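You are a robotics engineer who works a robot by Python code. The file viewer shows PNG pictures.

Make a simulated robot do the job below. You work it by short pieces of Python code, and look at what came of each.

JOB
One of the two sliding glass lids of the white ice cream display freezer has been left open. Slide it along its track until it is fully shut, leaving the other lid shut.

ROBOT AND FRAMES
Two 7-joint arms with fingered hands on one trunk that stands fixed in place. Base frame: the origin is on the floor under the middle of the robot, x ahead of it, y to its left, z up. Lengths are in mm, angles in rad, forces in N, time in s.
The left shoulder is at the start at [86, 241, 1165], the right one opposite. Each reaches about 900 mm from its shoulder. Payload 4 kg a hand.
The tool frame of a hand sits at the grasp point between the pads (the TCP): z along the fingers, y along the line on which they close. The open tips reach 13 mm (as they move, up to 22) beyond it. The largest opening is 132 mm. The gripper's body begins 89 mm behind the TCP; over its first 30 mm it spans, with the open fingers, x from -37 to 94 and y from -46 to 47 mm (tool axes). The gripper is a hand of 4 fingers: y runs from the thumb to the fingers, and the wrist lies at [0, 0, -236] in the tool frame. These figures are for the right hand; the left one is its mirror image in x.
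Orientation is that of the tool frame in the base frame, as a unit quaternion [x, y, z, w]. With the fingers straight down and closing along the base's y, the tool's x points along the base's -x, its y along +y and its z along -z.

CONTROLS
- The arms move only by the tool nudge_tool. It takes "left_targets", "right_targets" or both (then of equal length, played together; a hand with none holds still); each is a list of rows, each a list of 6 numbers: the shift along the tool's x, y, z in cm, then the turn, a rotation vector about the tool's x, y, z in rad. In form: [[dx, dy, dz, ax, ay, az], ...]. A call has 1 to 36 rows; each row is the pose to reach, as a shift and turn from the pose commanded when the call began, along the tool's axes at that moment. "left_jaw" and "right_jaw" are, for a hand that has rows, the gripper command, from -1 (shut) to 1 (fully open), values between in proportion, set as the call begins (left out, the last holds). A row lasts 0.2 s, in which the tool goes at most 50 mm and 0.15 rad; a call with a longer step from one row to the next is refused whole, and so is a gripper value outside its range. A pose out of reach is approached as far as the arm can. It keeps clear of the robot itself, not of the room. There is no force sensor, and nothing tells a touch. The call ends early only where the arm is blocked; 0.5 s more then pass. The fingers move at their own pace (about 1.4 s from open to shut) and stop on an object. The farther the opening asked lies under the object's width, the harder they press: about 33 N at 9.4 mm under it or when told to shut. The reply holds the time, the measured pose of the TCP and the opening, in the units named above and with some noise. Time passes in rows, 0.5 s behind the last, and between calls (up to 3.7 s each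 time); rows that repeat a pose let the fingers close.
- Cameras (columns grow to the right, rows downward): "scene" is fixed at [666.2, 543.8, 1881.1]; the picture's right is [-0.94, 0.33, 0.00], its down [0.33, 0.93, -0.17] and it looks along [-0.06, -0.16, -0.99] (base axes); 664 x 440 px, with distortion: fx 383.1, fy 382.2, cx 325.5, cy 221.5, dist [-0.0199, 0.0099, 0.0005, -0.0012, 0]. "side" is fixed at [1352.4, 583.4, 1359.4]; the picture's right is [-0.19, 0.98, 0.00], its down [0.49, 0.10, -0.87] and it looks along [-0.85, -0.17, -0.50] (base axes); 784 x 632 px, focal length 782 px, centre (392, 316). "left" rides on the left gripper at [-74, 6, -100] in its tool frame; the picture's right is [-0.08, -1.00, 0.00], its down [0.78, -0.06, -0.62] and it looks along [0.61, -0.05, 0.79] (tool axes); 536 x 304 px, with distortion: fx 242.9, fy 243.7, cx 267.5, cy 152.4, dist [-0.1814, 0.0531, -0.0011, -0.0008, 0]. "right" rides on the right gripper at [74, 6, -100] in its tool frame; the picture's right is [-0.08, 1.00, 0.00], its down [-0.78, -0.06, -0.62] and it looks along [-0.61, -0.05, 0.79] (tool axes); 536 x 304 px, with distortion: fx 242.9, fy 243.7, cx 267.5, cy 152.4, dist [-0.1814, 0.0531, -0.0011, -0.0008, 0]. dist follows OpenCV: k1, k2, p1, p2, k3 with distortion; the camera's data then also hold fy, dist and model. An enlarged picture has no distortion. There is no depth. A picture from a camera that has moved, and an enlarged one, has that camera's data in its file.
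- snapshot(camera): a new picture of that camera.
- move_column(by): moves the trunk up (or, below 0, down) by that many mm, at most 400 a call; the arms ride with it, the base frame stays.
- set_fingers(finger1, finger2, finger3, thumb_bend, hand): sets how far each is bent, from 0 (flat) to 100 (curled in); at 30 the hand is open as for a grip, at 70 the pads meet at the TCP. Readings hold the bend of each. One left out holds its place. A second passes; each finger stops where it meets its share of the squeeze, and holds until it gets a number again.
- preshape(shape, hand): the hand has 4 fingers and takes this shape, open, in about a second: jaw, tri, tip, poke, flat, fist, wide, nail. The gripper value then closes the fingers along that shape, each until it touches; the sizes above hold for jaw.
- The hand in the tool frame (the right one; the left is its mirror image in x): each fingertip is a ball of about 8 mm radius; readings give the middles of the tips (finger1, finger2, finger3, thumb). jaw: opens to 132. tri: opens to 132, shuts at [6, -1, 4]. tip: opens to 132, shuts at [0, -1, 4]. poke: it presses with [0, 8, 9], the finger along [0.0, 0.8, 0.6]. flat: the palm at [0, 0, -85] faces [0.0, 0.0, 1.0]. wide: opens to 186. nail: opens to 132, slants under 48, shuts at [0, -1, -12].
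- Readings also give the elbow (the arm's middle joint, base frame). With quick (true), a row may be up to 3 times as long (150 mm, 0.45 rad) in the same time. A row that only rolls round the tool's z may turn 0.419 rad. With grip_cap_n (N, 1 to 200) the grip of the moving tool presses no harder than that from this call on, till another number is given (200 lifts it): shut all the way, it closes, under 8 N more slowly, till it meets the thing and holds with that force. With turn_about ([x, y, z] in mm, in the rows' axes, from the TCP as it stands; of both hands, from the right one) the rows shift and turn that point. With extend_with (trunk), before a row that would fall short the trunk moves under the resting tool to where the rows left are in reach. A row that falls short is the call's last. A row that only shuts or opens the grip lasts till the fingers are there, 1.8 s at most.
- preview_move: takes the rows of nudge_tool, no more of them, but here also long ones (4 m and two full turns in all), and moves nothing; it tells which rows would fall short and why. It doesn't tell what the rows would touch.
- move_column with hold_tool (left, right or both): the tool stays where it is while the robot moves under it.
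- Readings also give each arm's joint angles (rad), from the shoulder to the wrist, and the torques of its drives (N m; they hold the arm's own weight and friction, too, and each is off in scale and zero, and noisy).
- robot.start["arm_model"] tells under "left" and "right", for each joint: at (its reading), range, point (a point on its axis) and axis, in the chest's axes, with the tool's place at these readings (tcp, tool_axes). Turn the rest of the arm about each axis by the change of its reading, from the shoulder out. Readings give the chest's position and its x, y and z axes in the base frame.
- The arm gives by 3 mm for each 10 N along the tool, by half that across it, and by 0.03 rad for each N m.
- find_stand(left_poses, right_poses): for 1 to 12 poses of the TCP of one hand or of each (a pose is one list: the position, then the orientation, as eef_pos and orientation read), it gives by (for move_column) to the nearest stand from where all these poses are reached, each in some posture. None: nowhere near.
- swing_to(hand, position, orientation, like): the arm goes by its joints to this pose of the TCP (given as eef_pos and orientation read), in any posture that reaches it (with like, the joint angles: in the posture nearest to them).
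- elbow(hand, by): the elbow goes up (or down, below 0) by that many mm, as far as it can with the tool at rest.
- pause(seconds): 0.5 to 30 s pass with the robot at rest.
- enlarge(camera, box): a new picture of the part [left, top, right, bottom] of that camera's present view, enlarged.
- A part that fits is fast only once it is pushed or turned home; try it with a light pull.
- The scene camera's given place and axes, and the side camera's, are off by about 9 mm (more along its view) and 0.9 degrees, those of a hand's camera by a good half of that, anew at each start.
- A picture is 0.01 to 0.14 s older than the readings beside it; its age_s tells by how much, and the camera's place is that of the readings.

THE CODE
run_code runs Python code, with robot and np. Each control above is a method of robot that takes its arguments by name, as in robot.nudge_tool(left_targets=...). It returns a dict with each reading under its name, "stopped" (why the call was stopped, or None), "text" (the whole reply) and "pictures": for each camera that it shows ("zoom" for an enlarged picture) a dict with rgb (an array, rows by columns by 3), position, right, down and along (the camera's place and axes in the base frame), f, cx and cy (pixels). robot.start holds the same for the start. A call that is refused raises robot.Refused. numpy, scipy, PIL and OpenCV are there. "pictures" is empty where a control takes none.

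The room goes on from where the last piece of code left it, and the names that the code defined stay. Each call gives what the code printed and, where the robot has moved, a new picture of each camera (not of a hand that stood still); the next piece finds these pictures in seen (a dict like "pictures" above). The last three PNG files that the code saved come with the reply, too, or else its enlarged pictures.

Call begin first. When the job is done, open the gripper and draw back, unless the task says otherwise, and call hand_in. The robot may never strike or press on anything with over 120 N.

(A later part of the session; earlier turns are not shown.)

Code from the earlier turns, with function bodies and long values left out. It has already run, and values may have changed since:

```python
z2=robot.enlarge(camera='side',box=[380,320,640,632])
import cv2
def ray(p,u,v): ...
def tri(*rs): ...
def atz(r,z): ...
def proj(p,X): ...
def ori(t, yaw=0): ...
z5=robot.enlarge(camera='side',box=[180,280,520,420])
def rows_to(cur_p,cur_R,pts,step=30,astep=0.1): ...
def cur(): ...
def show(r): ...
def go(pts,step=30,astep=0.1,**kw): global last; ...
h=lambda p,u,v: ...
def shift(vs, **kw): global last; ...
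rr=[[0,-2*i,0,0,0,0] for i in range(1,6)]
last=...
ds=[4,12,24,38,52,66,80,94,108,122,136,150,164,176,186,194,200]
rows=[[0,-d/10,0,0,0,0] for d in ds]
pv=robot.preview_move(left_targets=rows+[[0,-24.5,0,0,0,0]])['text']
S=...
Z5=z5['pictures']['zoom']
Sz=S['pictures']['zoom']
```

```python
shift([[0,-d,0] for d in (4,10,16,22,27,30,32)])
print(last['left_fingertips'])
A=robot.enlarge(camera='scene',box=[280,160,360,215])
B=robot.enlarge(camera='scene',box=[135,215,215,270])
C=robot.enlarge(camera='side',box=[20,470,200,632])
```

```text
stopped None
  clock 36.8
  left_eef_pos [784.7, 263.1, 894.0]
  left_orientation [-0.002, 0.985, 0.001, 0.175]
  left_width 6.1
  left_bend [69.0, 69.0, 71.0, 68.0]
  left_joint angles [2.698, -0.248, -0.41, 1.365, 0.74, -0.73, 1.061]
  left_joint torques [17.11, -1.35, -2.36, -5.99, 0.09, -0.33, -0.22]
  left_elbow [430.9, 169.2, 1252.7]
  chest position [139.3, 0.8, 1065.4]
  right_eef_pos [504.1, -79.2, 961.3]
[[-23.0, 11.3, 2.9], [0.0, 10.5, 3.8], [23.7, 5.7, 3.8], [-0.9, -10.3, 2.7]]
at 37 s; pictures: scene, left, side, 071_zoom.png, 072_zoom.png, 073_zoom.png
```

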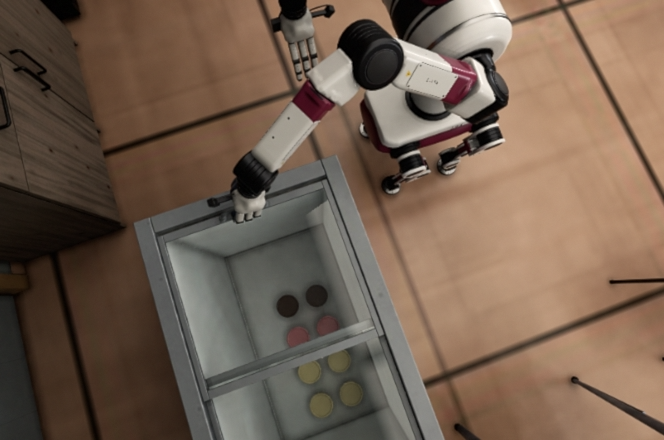

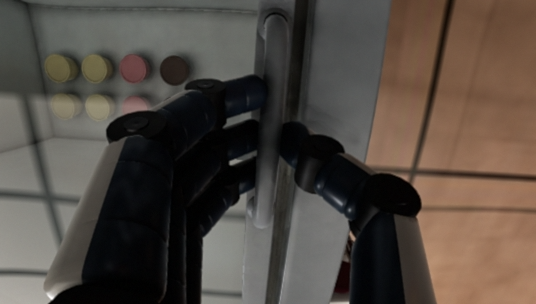

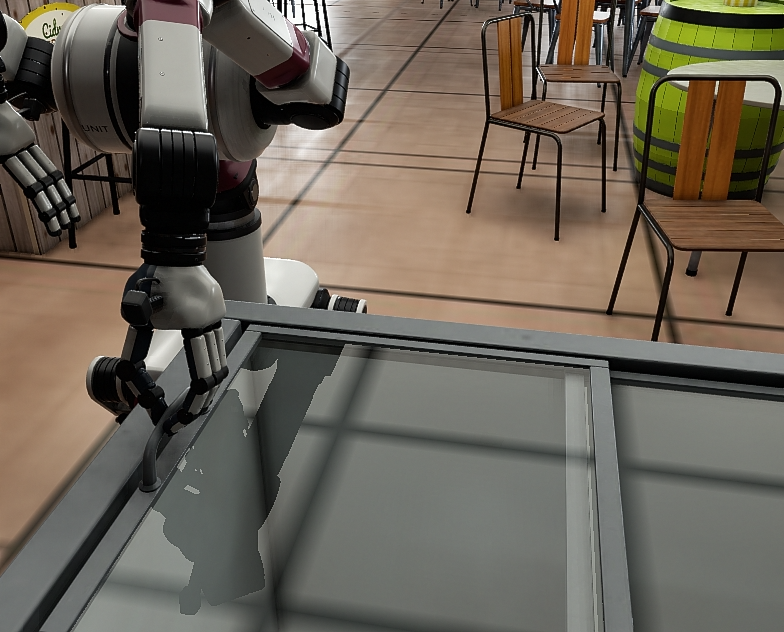

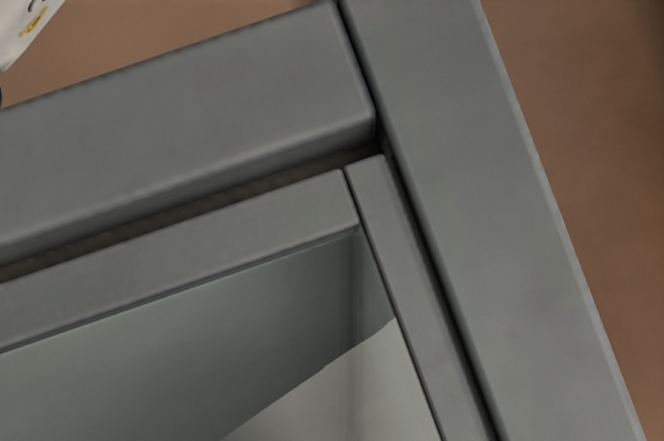

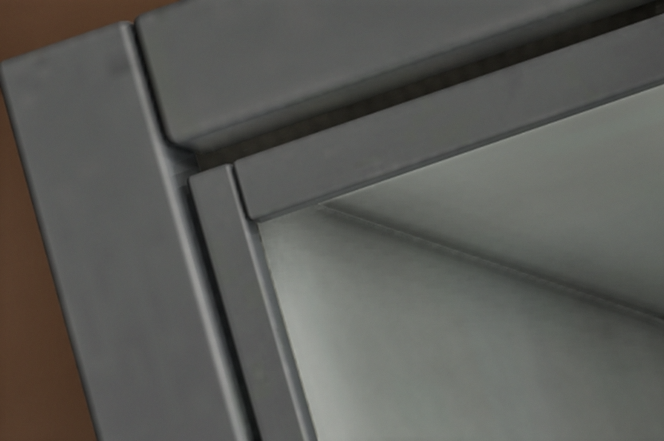

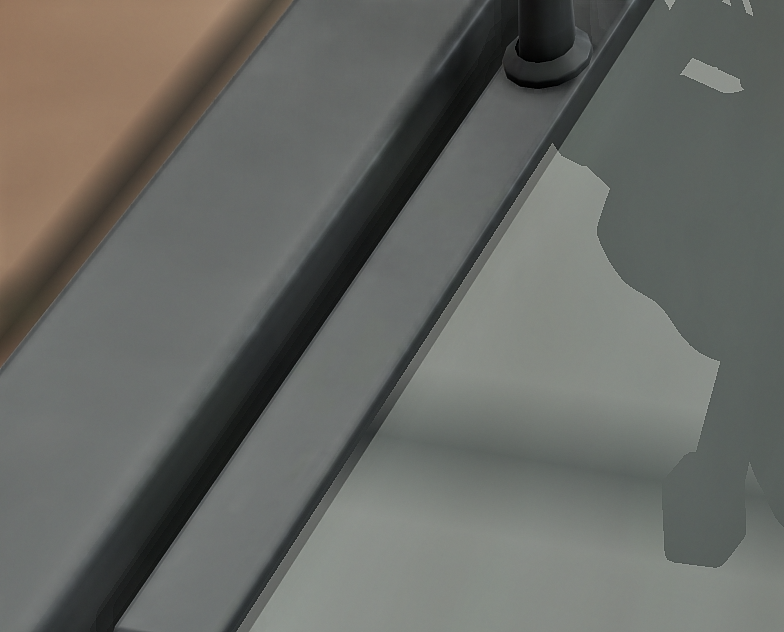

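```python
def gray(z): return cv2.cvtColor(z['pictures']['zoom']['rgb'],cv2.COLOR_RGB2GRAY).astype(np.float32)
T=gray(B)[195:250,235:330]
def track():
    z=robot.enlarge(camera='scene',box=[135,215,215,270])
    m=cv2.matchTemplate(gray(z),T,cv2.TM_CCOEFF_NORMED)
    _,mx,_,loc=cv2.minMaxLoc(m)
    return np.array(loc)-[235,195],mx
prev=np.zeros(2)
for i in range(5):
    last=robot.nudge_tool(left_targets=[[0,-0.15,0,0,0,0],[0,-0.3,0,0,0,0]])
    d,mx=track()
    print(i,last['stopped'],last['left_eef_pos'],last['left_orientation'],last['left_joint torques'],last['left_fingertips'][1],'lid px',d,round(mx,2))
    if np.linalg.norm(d-prev)<3.5 or last['stopped']: break
    prev=d
A=robot.enlarge(camera='scene',box=[280,160,360,215])
C=robot.enlarge(camera='side',box=[20,470,200,632])
```

```text
0 None [785.3, 259.8, 894.3] [-0.002, 0.985, 0.001, 0.175] [17.54, -1.27, -2.31, -5.43, 0.09, -0.29, -0.2] [0.0, 10.5, 3.8] lid px [-2 -7] 0.97
1 None [784.6, 256.9, 893.4] [-0.002, 0.985, 0.001, 0.175] [17.54, -1.31, -2.36, -6.06, 0.18, -0.09, -0.24] [0.0, 10.5, 3.8] lid px [ -5 -17] 0.86
2 None [786.5, 255.1, 894.7] [-0.002, 0.985, 0.001, 0.175] [17.38, -1.32, -2.13, -5.92, 0.21, -0.35, -0.22] [0.0, 10.5, 3.8] lid px [-2 -9] 0.74
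3 None [785.6, 254.0, 893.0] [-0.003, 0.985, 0.002, 0.175] [17.6, -3.04, 0.35, -6.16, 0.72, -0.81, -0.22] [-0.4, 10.9, 5.2] lid px [-2 -9] 0.75
at 40 s; pictures: scene, left, side, 082_zoom.png, 083_zoom.png, 084_zoom.png
```

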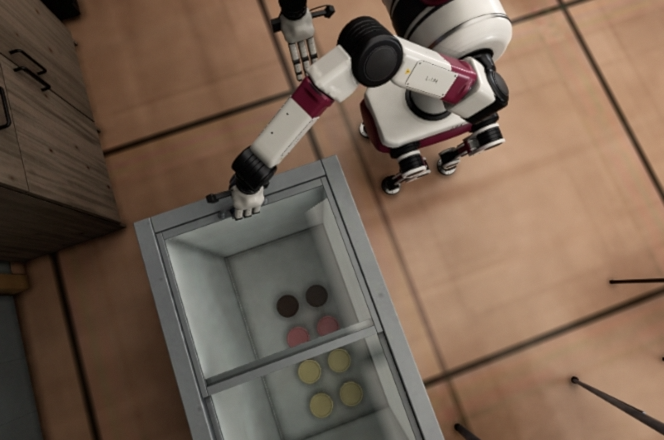

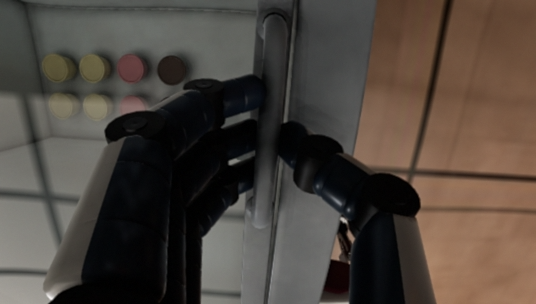

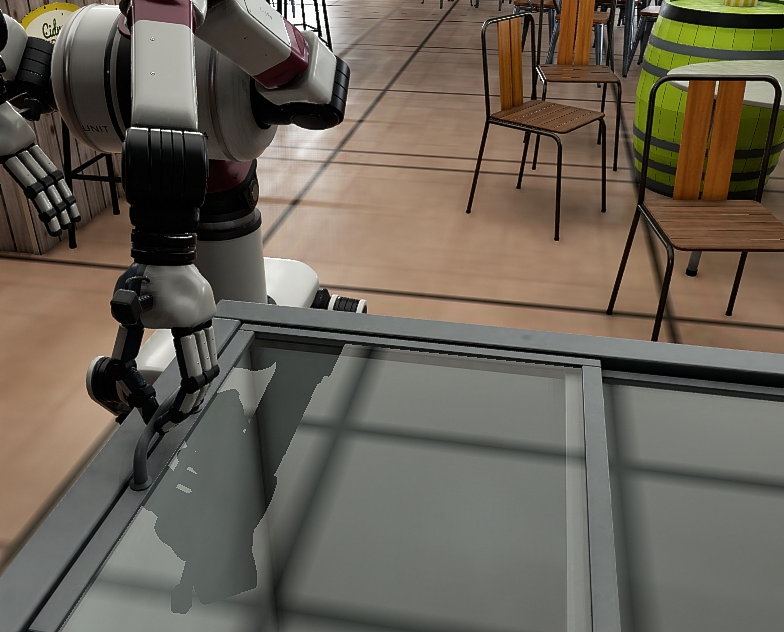

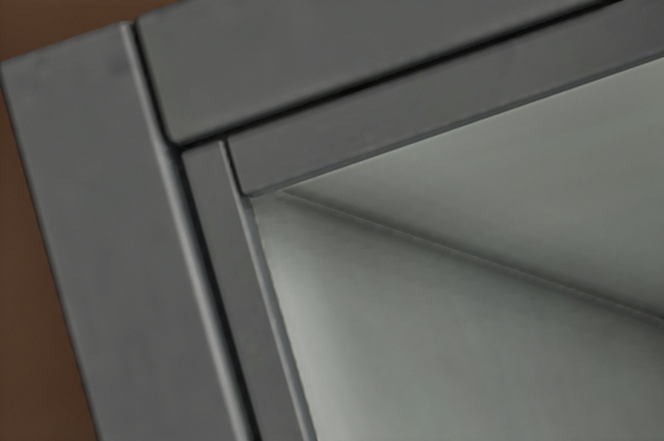

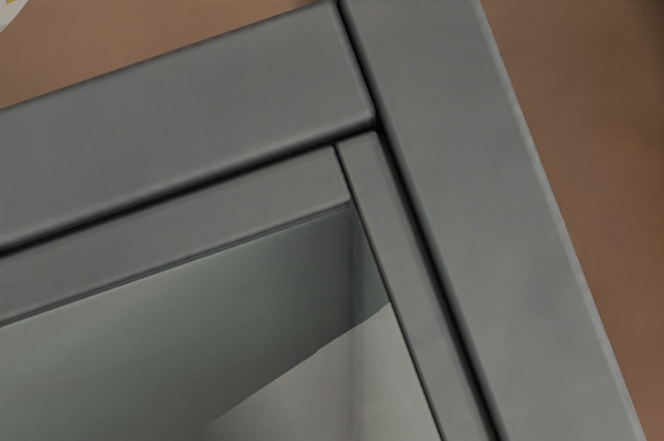

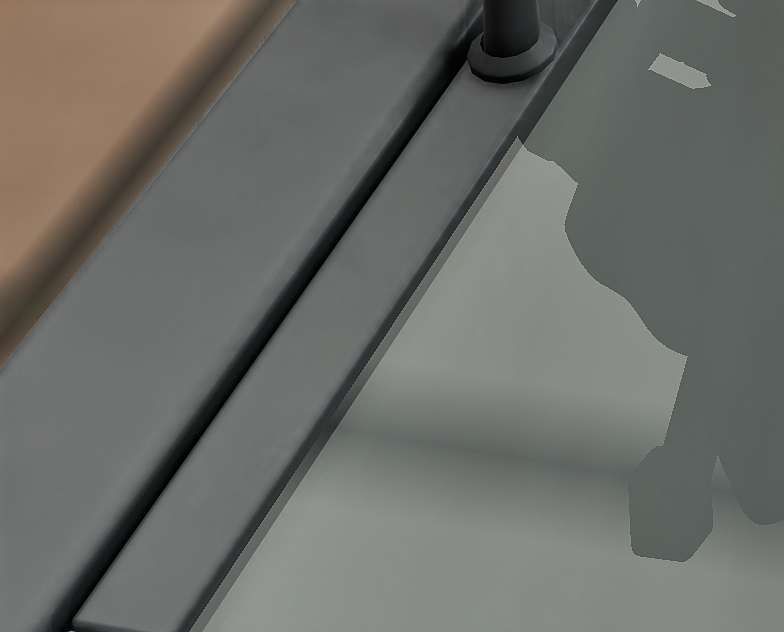

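```python
def foot():
    z=robot.enlarge(camera='side',box=[560,345,640,410]);return gray(z)
f0=foot()
last=robot.nudge_tool(left_targets=[[0,-0.1,0,0,0,0],[0,-0.22,0,0,0,0]]);show(last)
f1=foot()
def sh(f0,f1):
    T=f0[130:300,200:460];m=cv2.matchTemplate(f1,T,cv2.TM_CCOEFF_NORMED);_,mx,_,loc=cv2.minMaxLoc(m);return np.array(loc)-[200,130],mx
print(sh(f0,f1))
```

```text
stopped None
  clock 40.2
  left_eef_pos [786.2, 253.6, 895.5]
  left_orientation [-0.003, 0.985, 0.002, 0.175]
  left_width 6.2
  left_bend [68.0, 68.0, 71.0, 69.0]
  left_joint angles [2.7, -0.272, -0.405, 1.367, 0.742, -0.728, 1.086]
  left_joint torques [17.74, -4.72, 2.78, -7.13, 1.35, -1.22, -0.24]
  left_elbow [430.4, 161.4, 1249.9]
  chest position [138.9, 0.0, 1065.9]
  right_eef_pos [502.9, -77.8, 960.4]
(array([0, 0]), 0.9988182783126831)
at 40 s; pictures: scene, side, 086_zoom.png, 088_zoom.png
```

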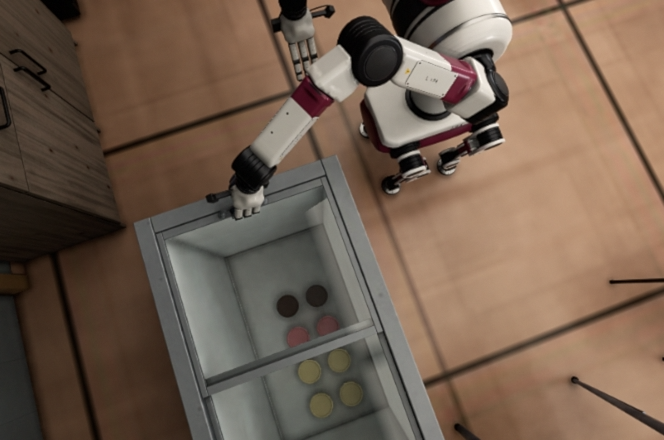

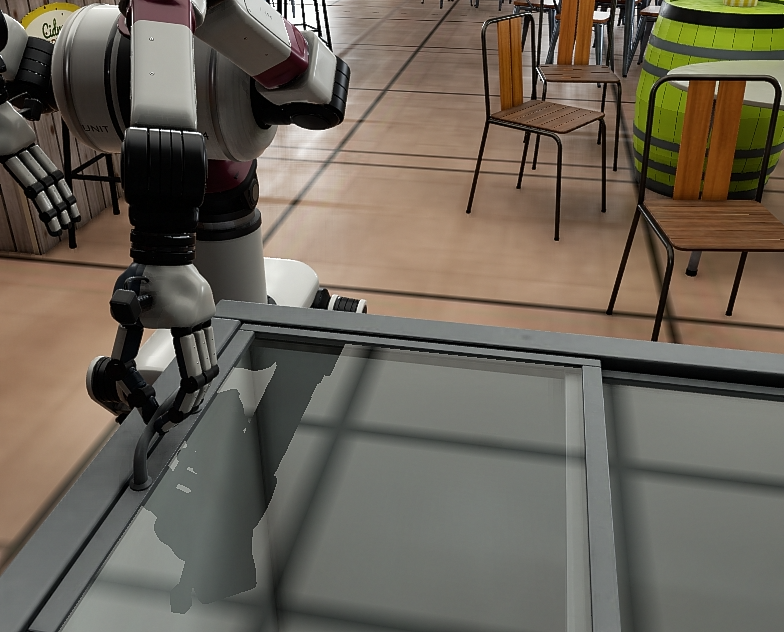

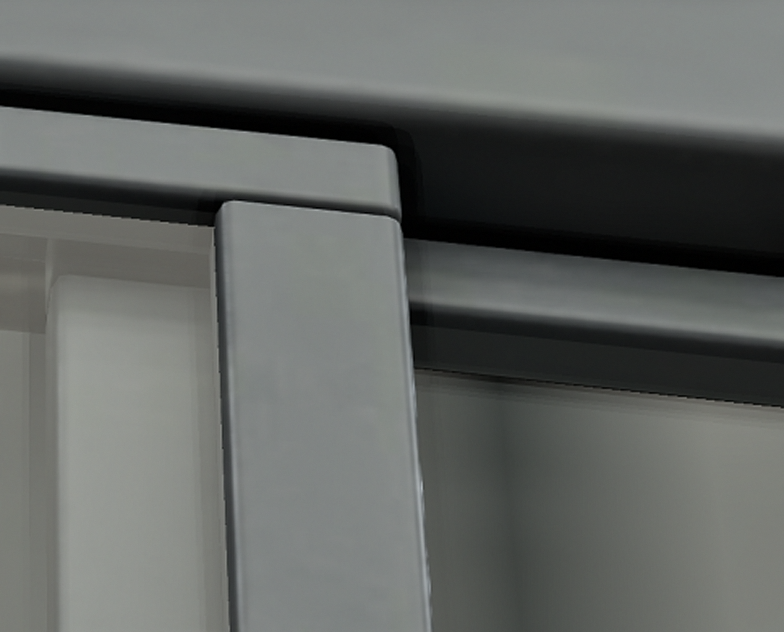

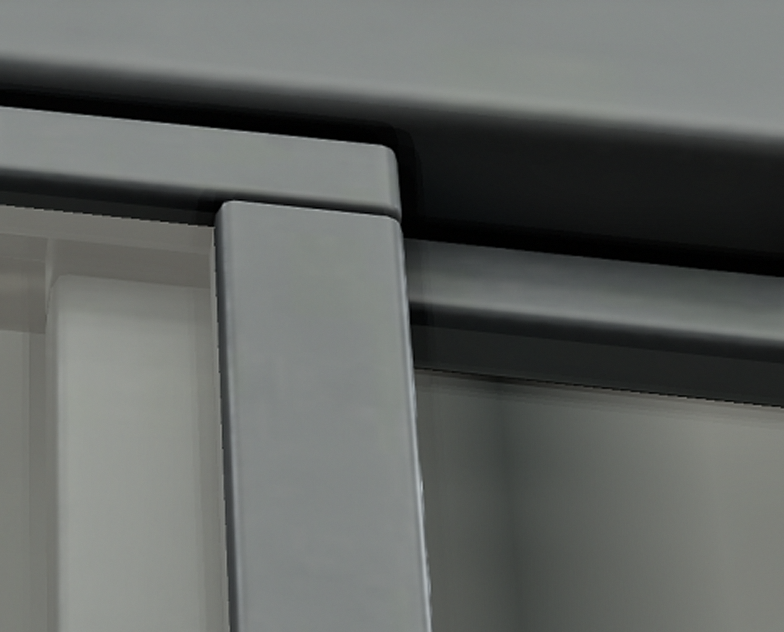

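```python
shift([[0,2.5,0]])
shift([[0,0,0]]*4,left_jaw=-0.1)
print(last['left_fingertips'])
if last['left_width']>50:
    shift([[-0.15*d,0,d] for d in (8,20,35,55,75,90)])
f2=foot();print(sh(f0,f2))
```

```text
stopped None
  clock 40.5
  left_eef_pos [786.2, 253.8, 895.3]
  left_orientation [-0.003, 0.984, 0.002, 0.175]
  left_width 6.2
  left_bend [68.0, 68.0, 71.0, 69.0]
  left_joint angles [2.698, -0.269, -0.405, 1.367, 0.742, -0.728, 1.082]
  left_joint torques [16.12, -2.24, 0.33, -6.53, 0.68, -0.95, -0.33]
  left_elbow [431.5, 162.7, 1252.4]
  chest position [138.7, -0.5, 1066.0]
  right_eef_pos [502.8, -78.3, 960.5]
stopped None
  clock 42.5
  left_eef_pos [784.5, 251.7, 894.2]
  left_orientation [0.001, 0.985, 0.0, 0.173]
  left_width 58.5
  left_bend [52.0, 52.0, 52.0, 52.0]
  left_joint angles [2.7, -0.267, -0.403, 1.363, 0.74, -0.737, 1.079]
  left_joint torques [16.54, 0.57, -3.57, -5.61, 0.0, 0.47, -0.07]
  left_elbow [431.5, 162.7, 1252.4]
  chest position [138.3, -0.5, 1067.2]
  right_eef_pos [503.6, -78.8, 961.9]
[[-22.9, 37.8, 5.6], [-0.3, 37.7, 5.2], [23.1, 36.8, 4.5], [0.1, -39.9, 3.8]]
stopped None
  clock 44.2
  left_eef_pos [771.8, 249.9, 986.4]
  left_orientation [0.001, 0.985, 0.0, 0.173]
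  left_width 58.5
  left_bend [52.0, 52.0, 52.0, 52.0]
  left_joint angles [2.847, -0.286, -0.44, 1.344, 0.681, -0.909, 1.131]
  left_joint torques [15.25, 1.21, -3.8, -6.3, -0.04, 0.39, -0.08]
  left_elbow [397.3, 155.5, 1288.5]
  chest position [138.3, -0.4, 1067.1]
  right_eef_pos [503.6, -78.7, 961.7]
(array([0, 0]), 0.9995757341384888)
at 44 s; pictures: scene, left, side, 093_zoom.png
```

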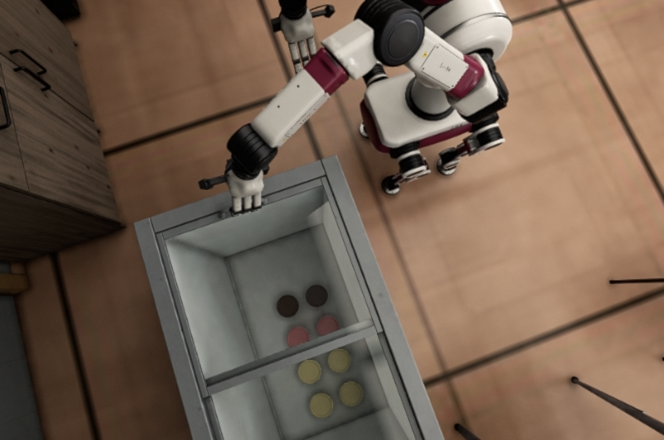

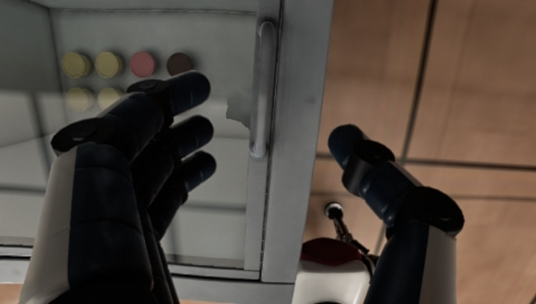

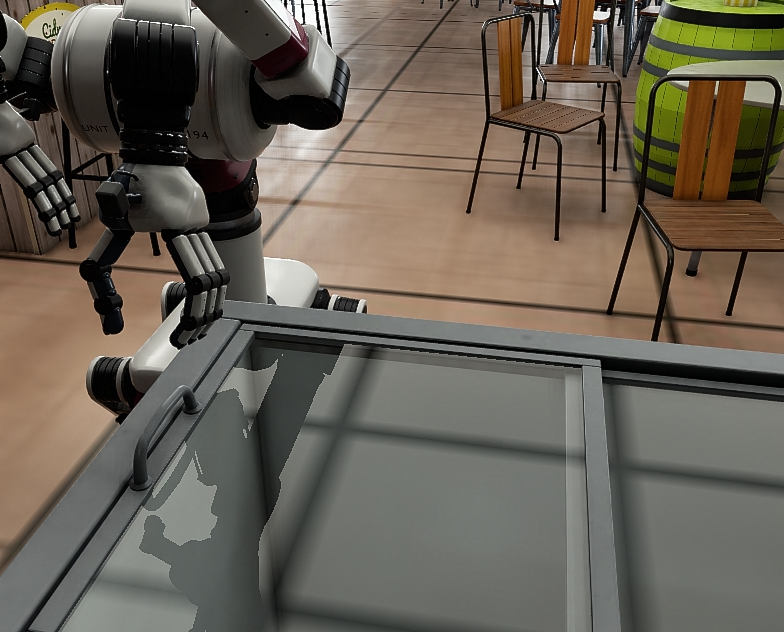

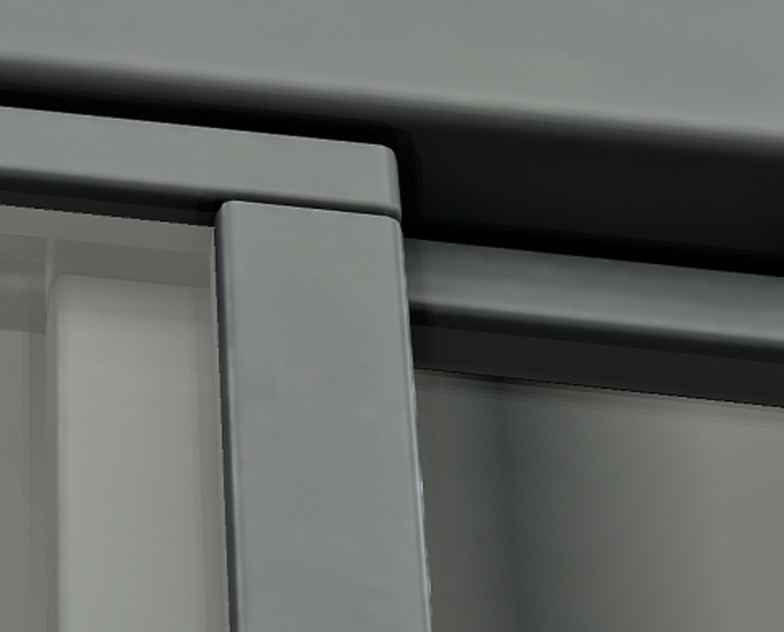

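```python
cp,cR=cur()
pts=[([740,420,1010],ori(25)),([640,560,1020],ori(20)),([450,570,1000],ori(10))]
pv=robot.preview_move(left_targets=rows_to(cp,cR,pts,30,0.1))['text'];print(pv)
if 'every row' in pv:
    go(pts,step=30,left_jaw=1)
robot.pause(seconds=2)
f3=foot();print('lid shift since stop',sh(f0,f3))
E=robot.enlarge(camera='side',box=[380,320,640,632])
g0,g1=gray(z2),gray(E)
print('other lid edge columns before/after',[int(np.argmax(np.abs(np.diff(g[300:340,495:520].mean(0)))))+495 for g in (g0,g1)])
F=robot.enlarge(camera='scene',box=[120,140,460,440])
```

```text
every row is in reach
left fingertips at the last pose, as now bent (base frame): [[473.0, 610.0, 998.0], [450.0, 609.0, 994.0], [428.0, 609.0, 990.0], [450.0, 533.0, 995.0]]
stopped None
  clock 48.5
  left_eef_pos [448.4, 568.9, 999.9]
  left_orientation [0.002, 0.996, 0.0, 0.091]
  left_width 132.0
  left_bend [30.0, 30.0, 30.0, 30.0]
  left_joint angles [2.737, -0.044, -1.47, 1.843, 1.052, -1.368, -0.147]
  left_joint torques [10.02, -5.57, -5.68, -4.6, 0.04, 0.09, -0.05]
  left_elbow [416.2, 256.3, 1284.9]
  chest position [139.4, 0.7, 1063.3]
  right_eef_pos [504.2, -79.1, 961.6]
lid shift since stop (array([0, 0]), 0.9977850317955017)
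other lid edge columns before/after [505, 505]
at 50 s; pictures: scene, left, side, 098_zoom.png, 099_zoom.png, 100_zoom.png
```

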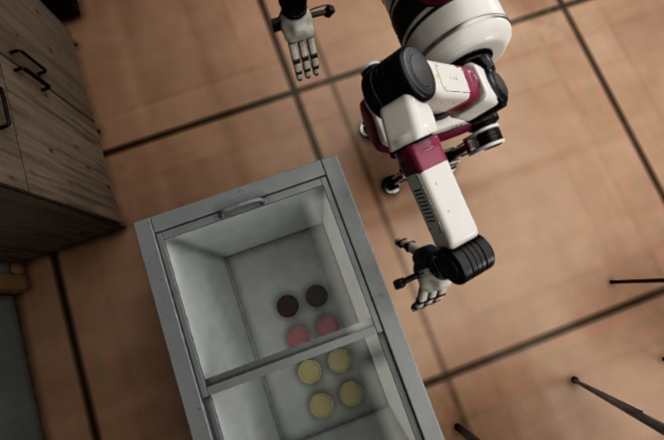

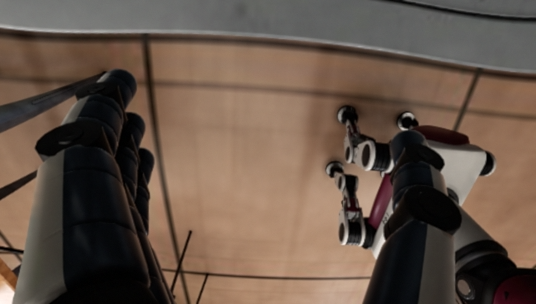

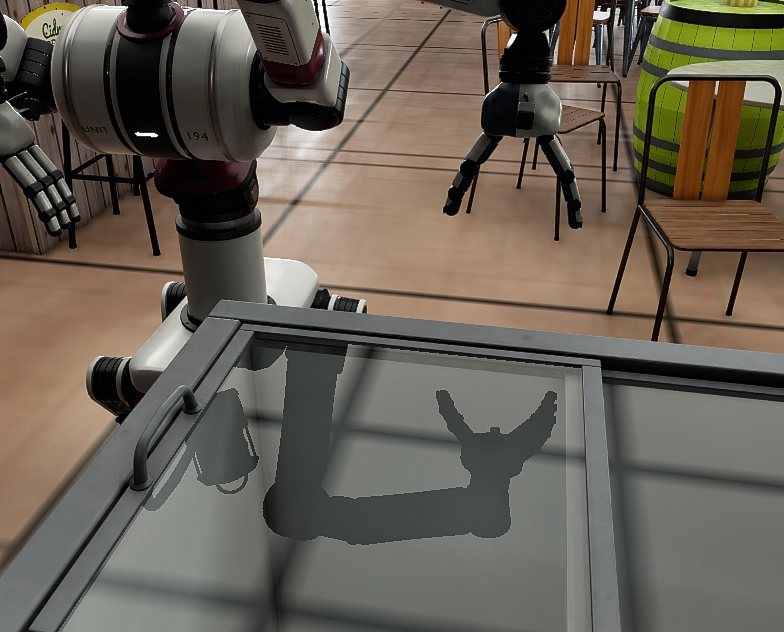

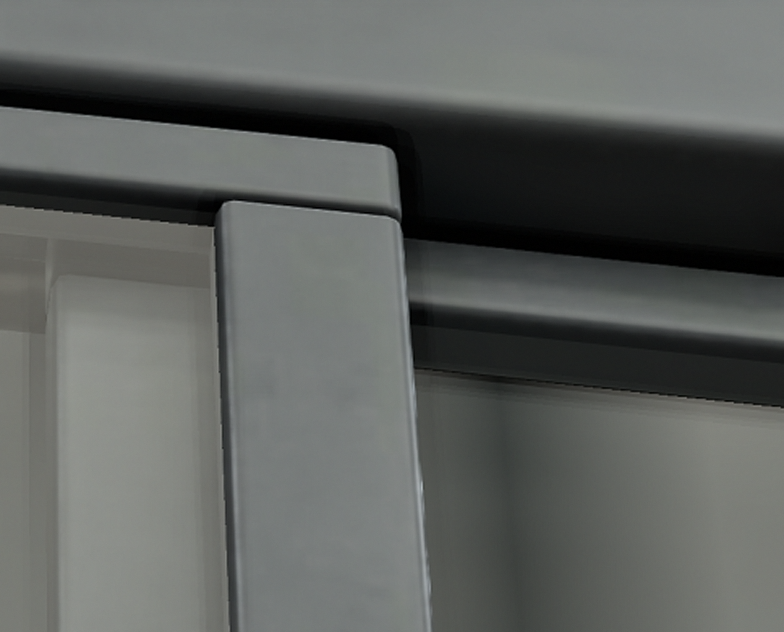

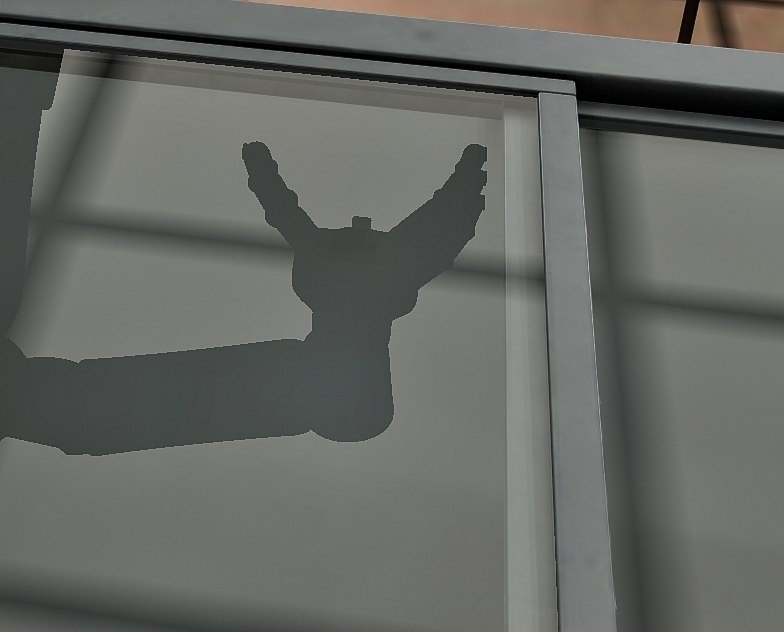

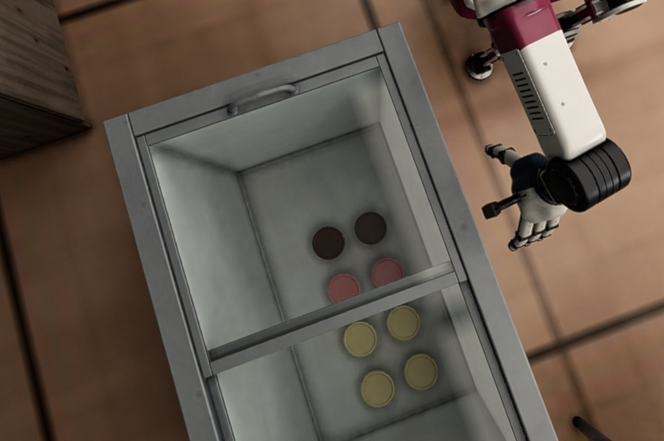

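Request:
hand_in()

```text
Handed in.
```

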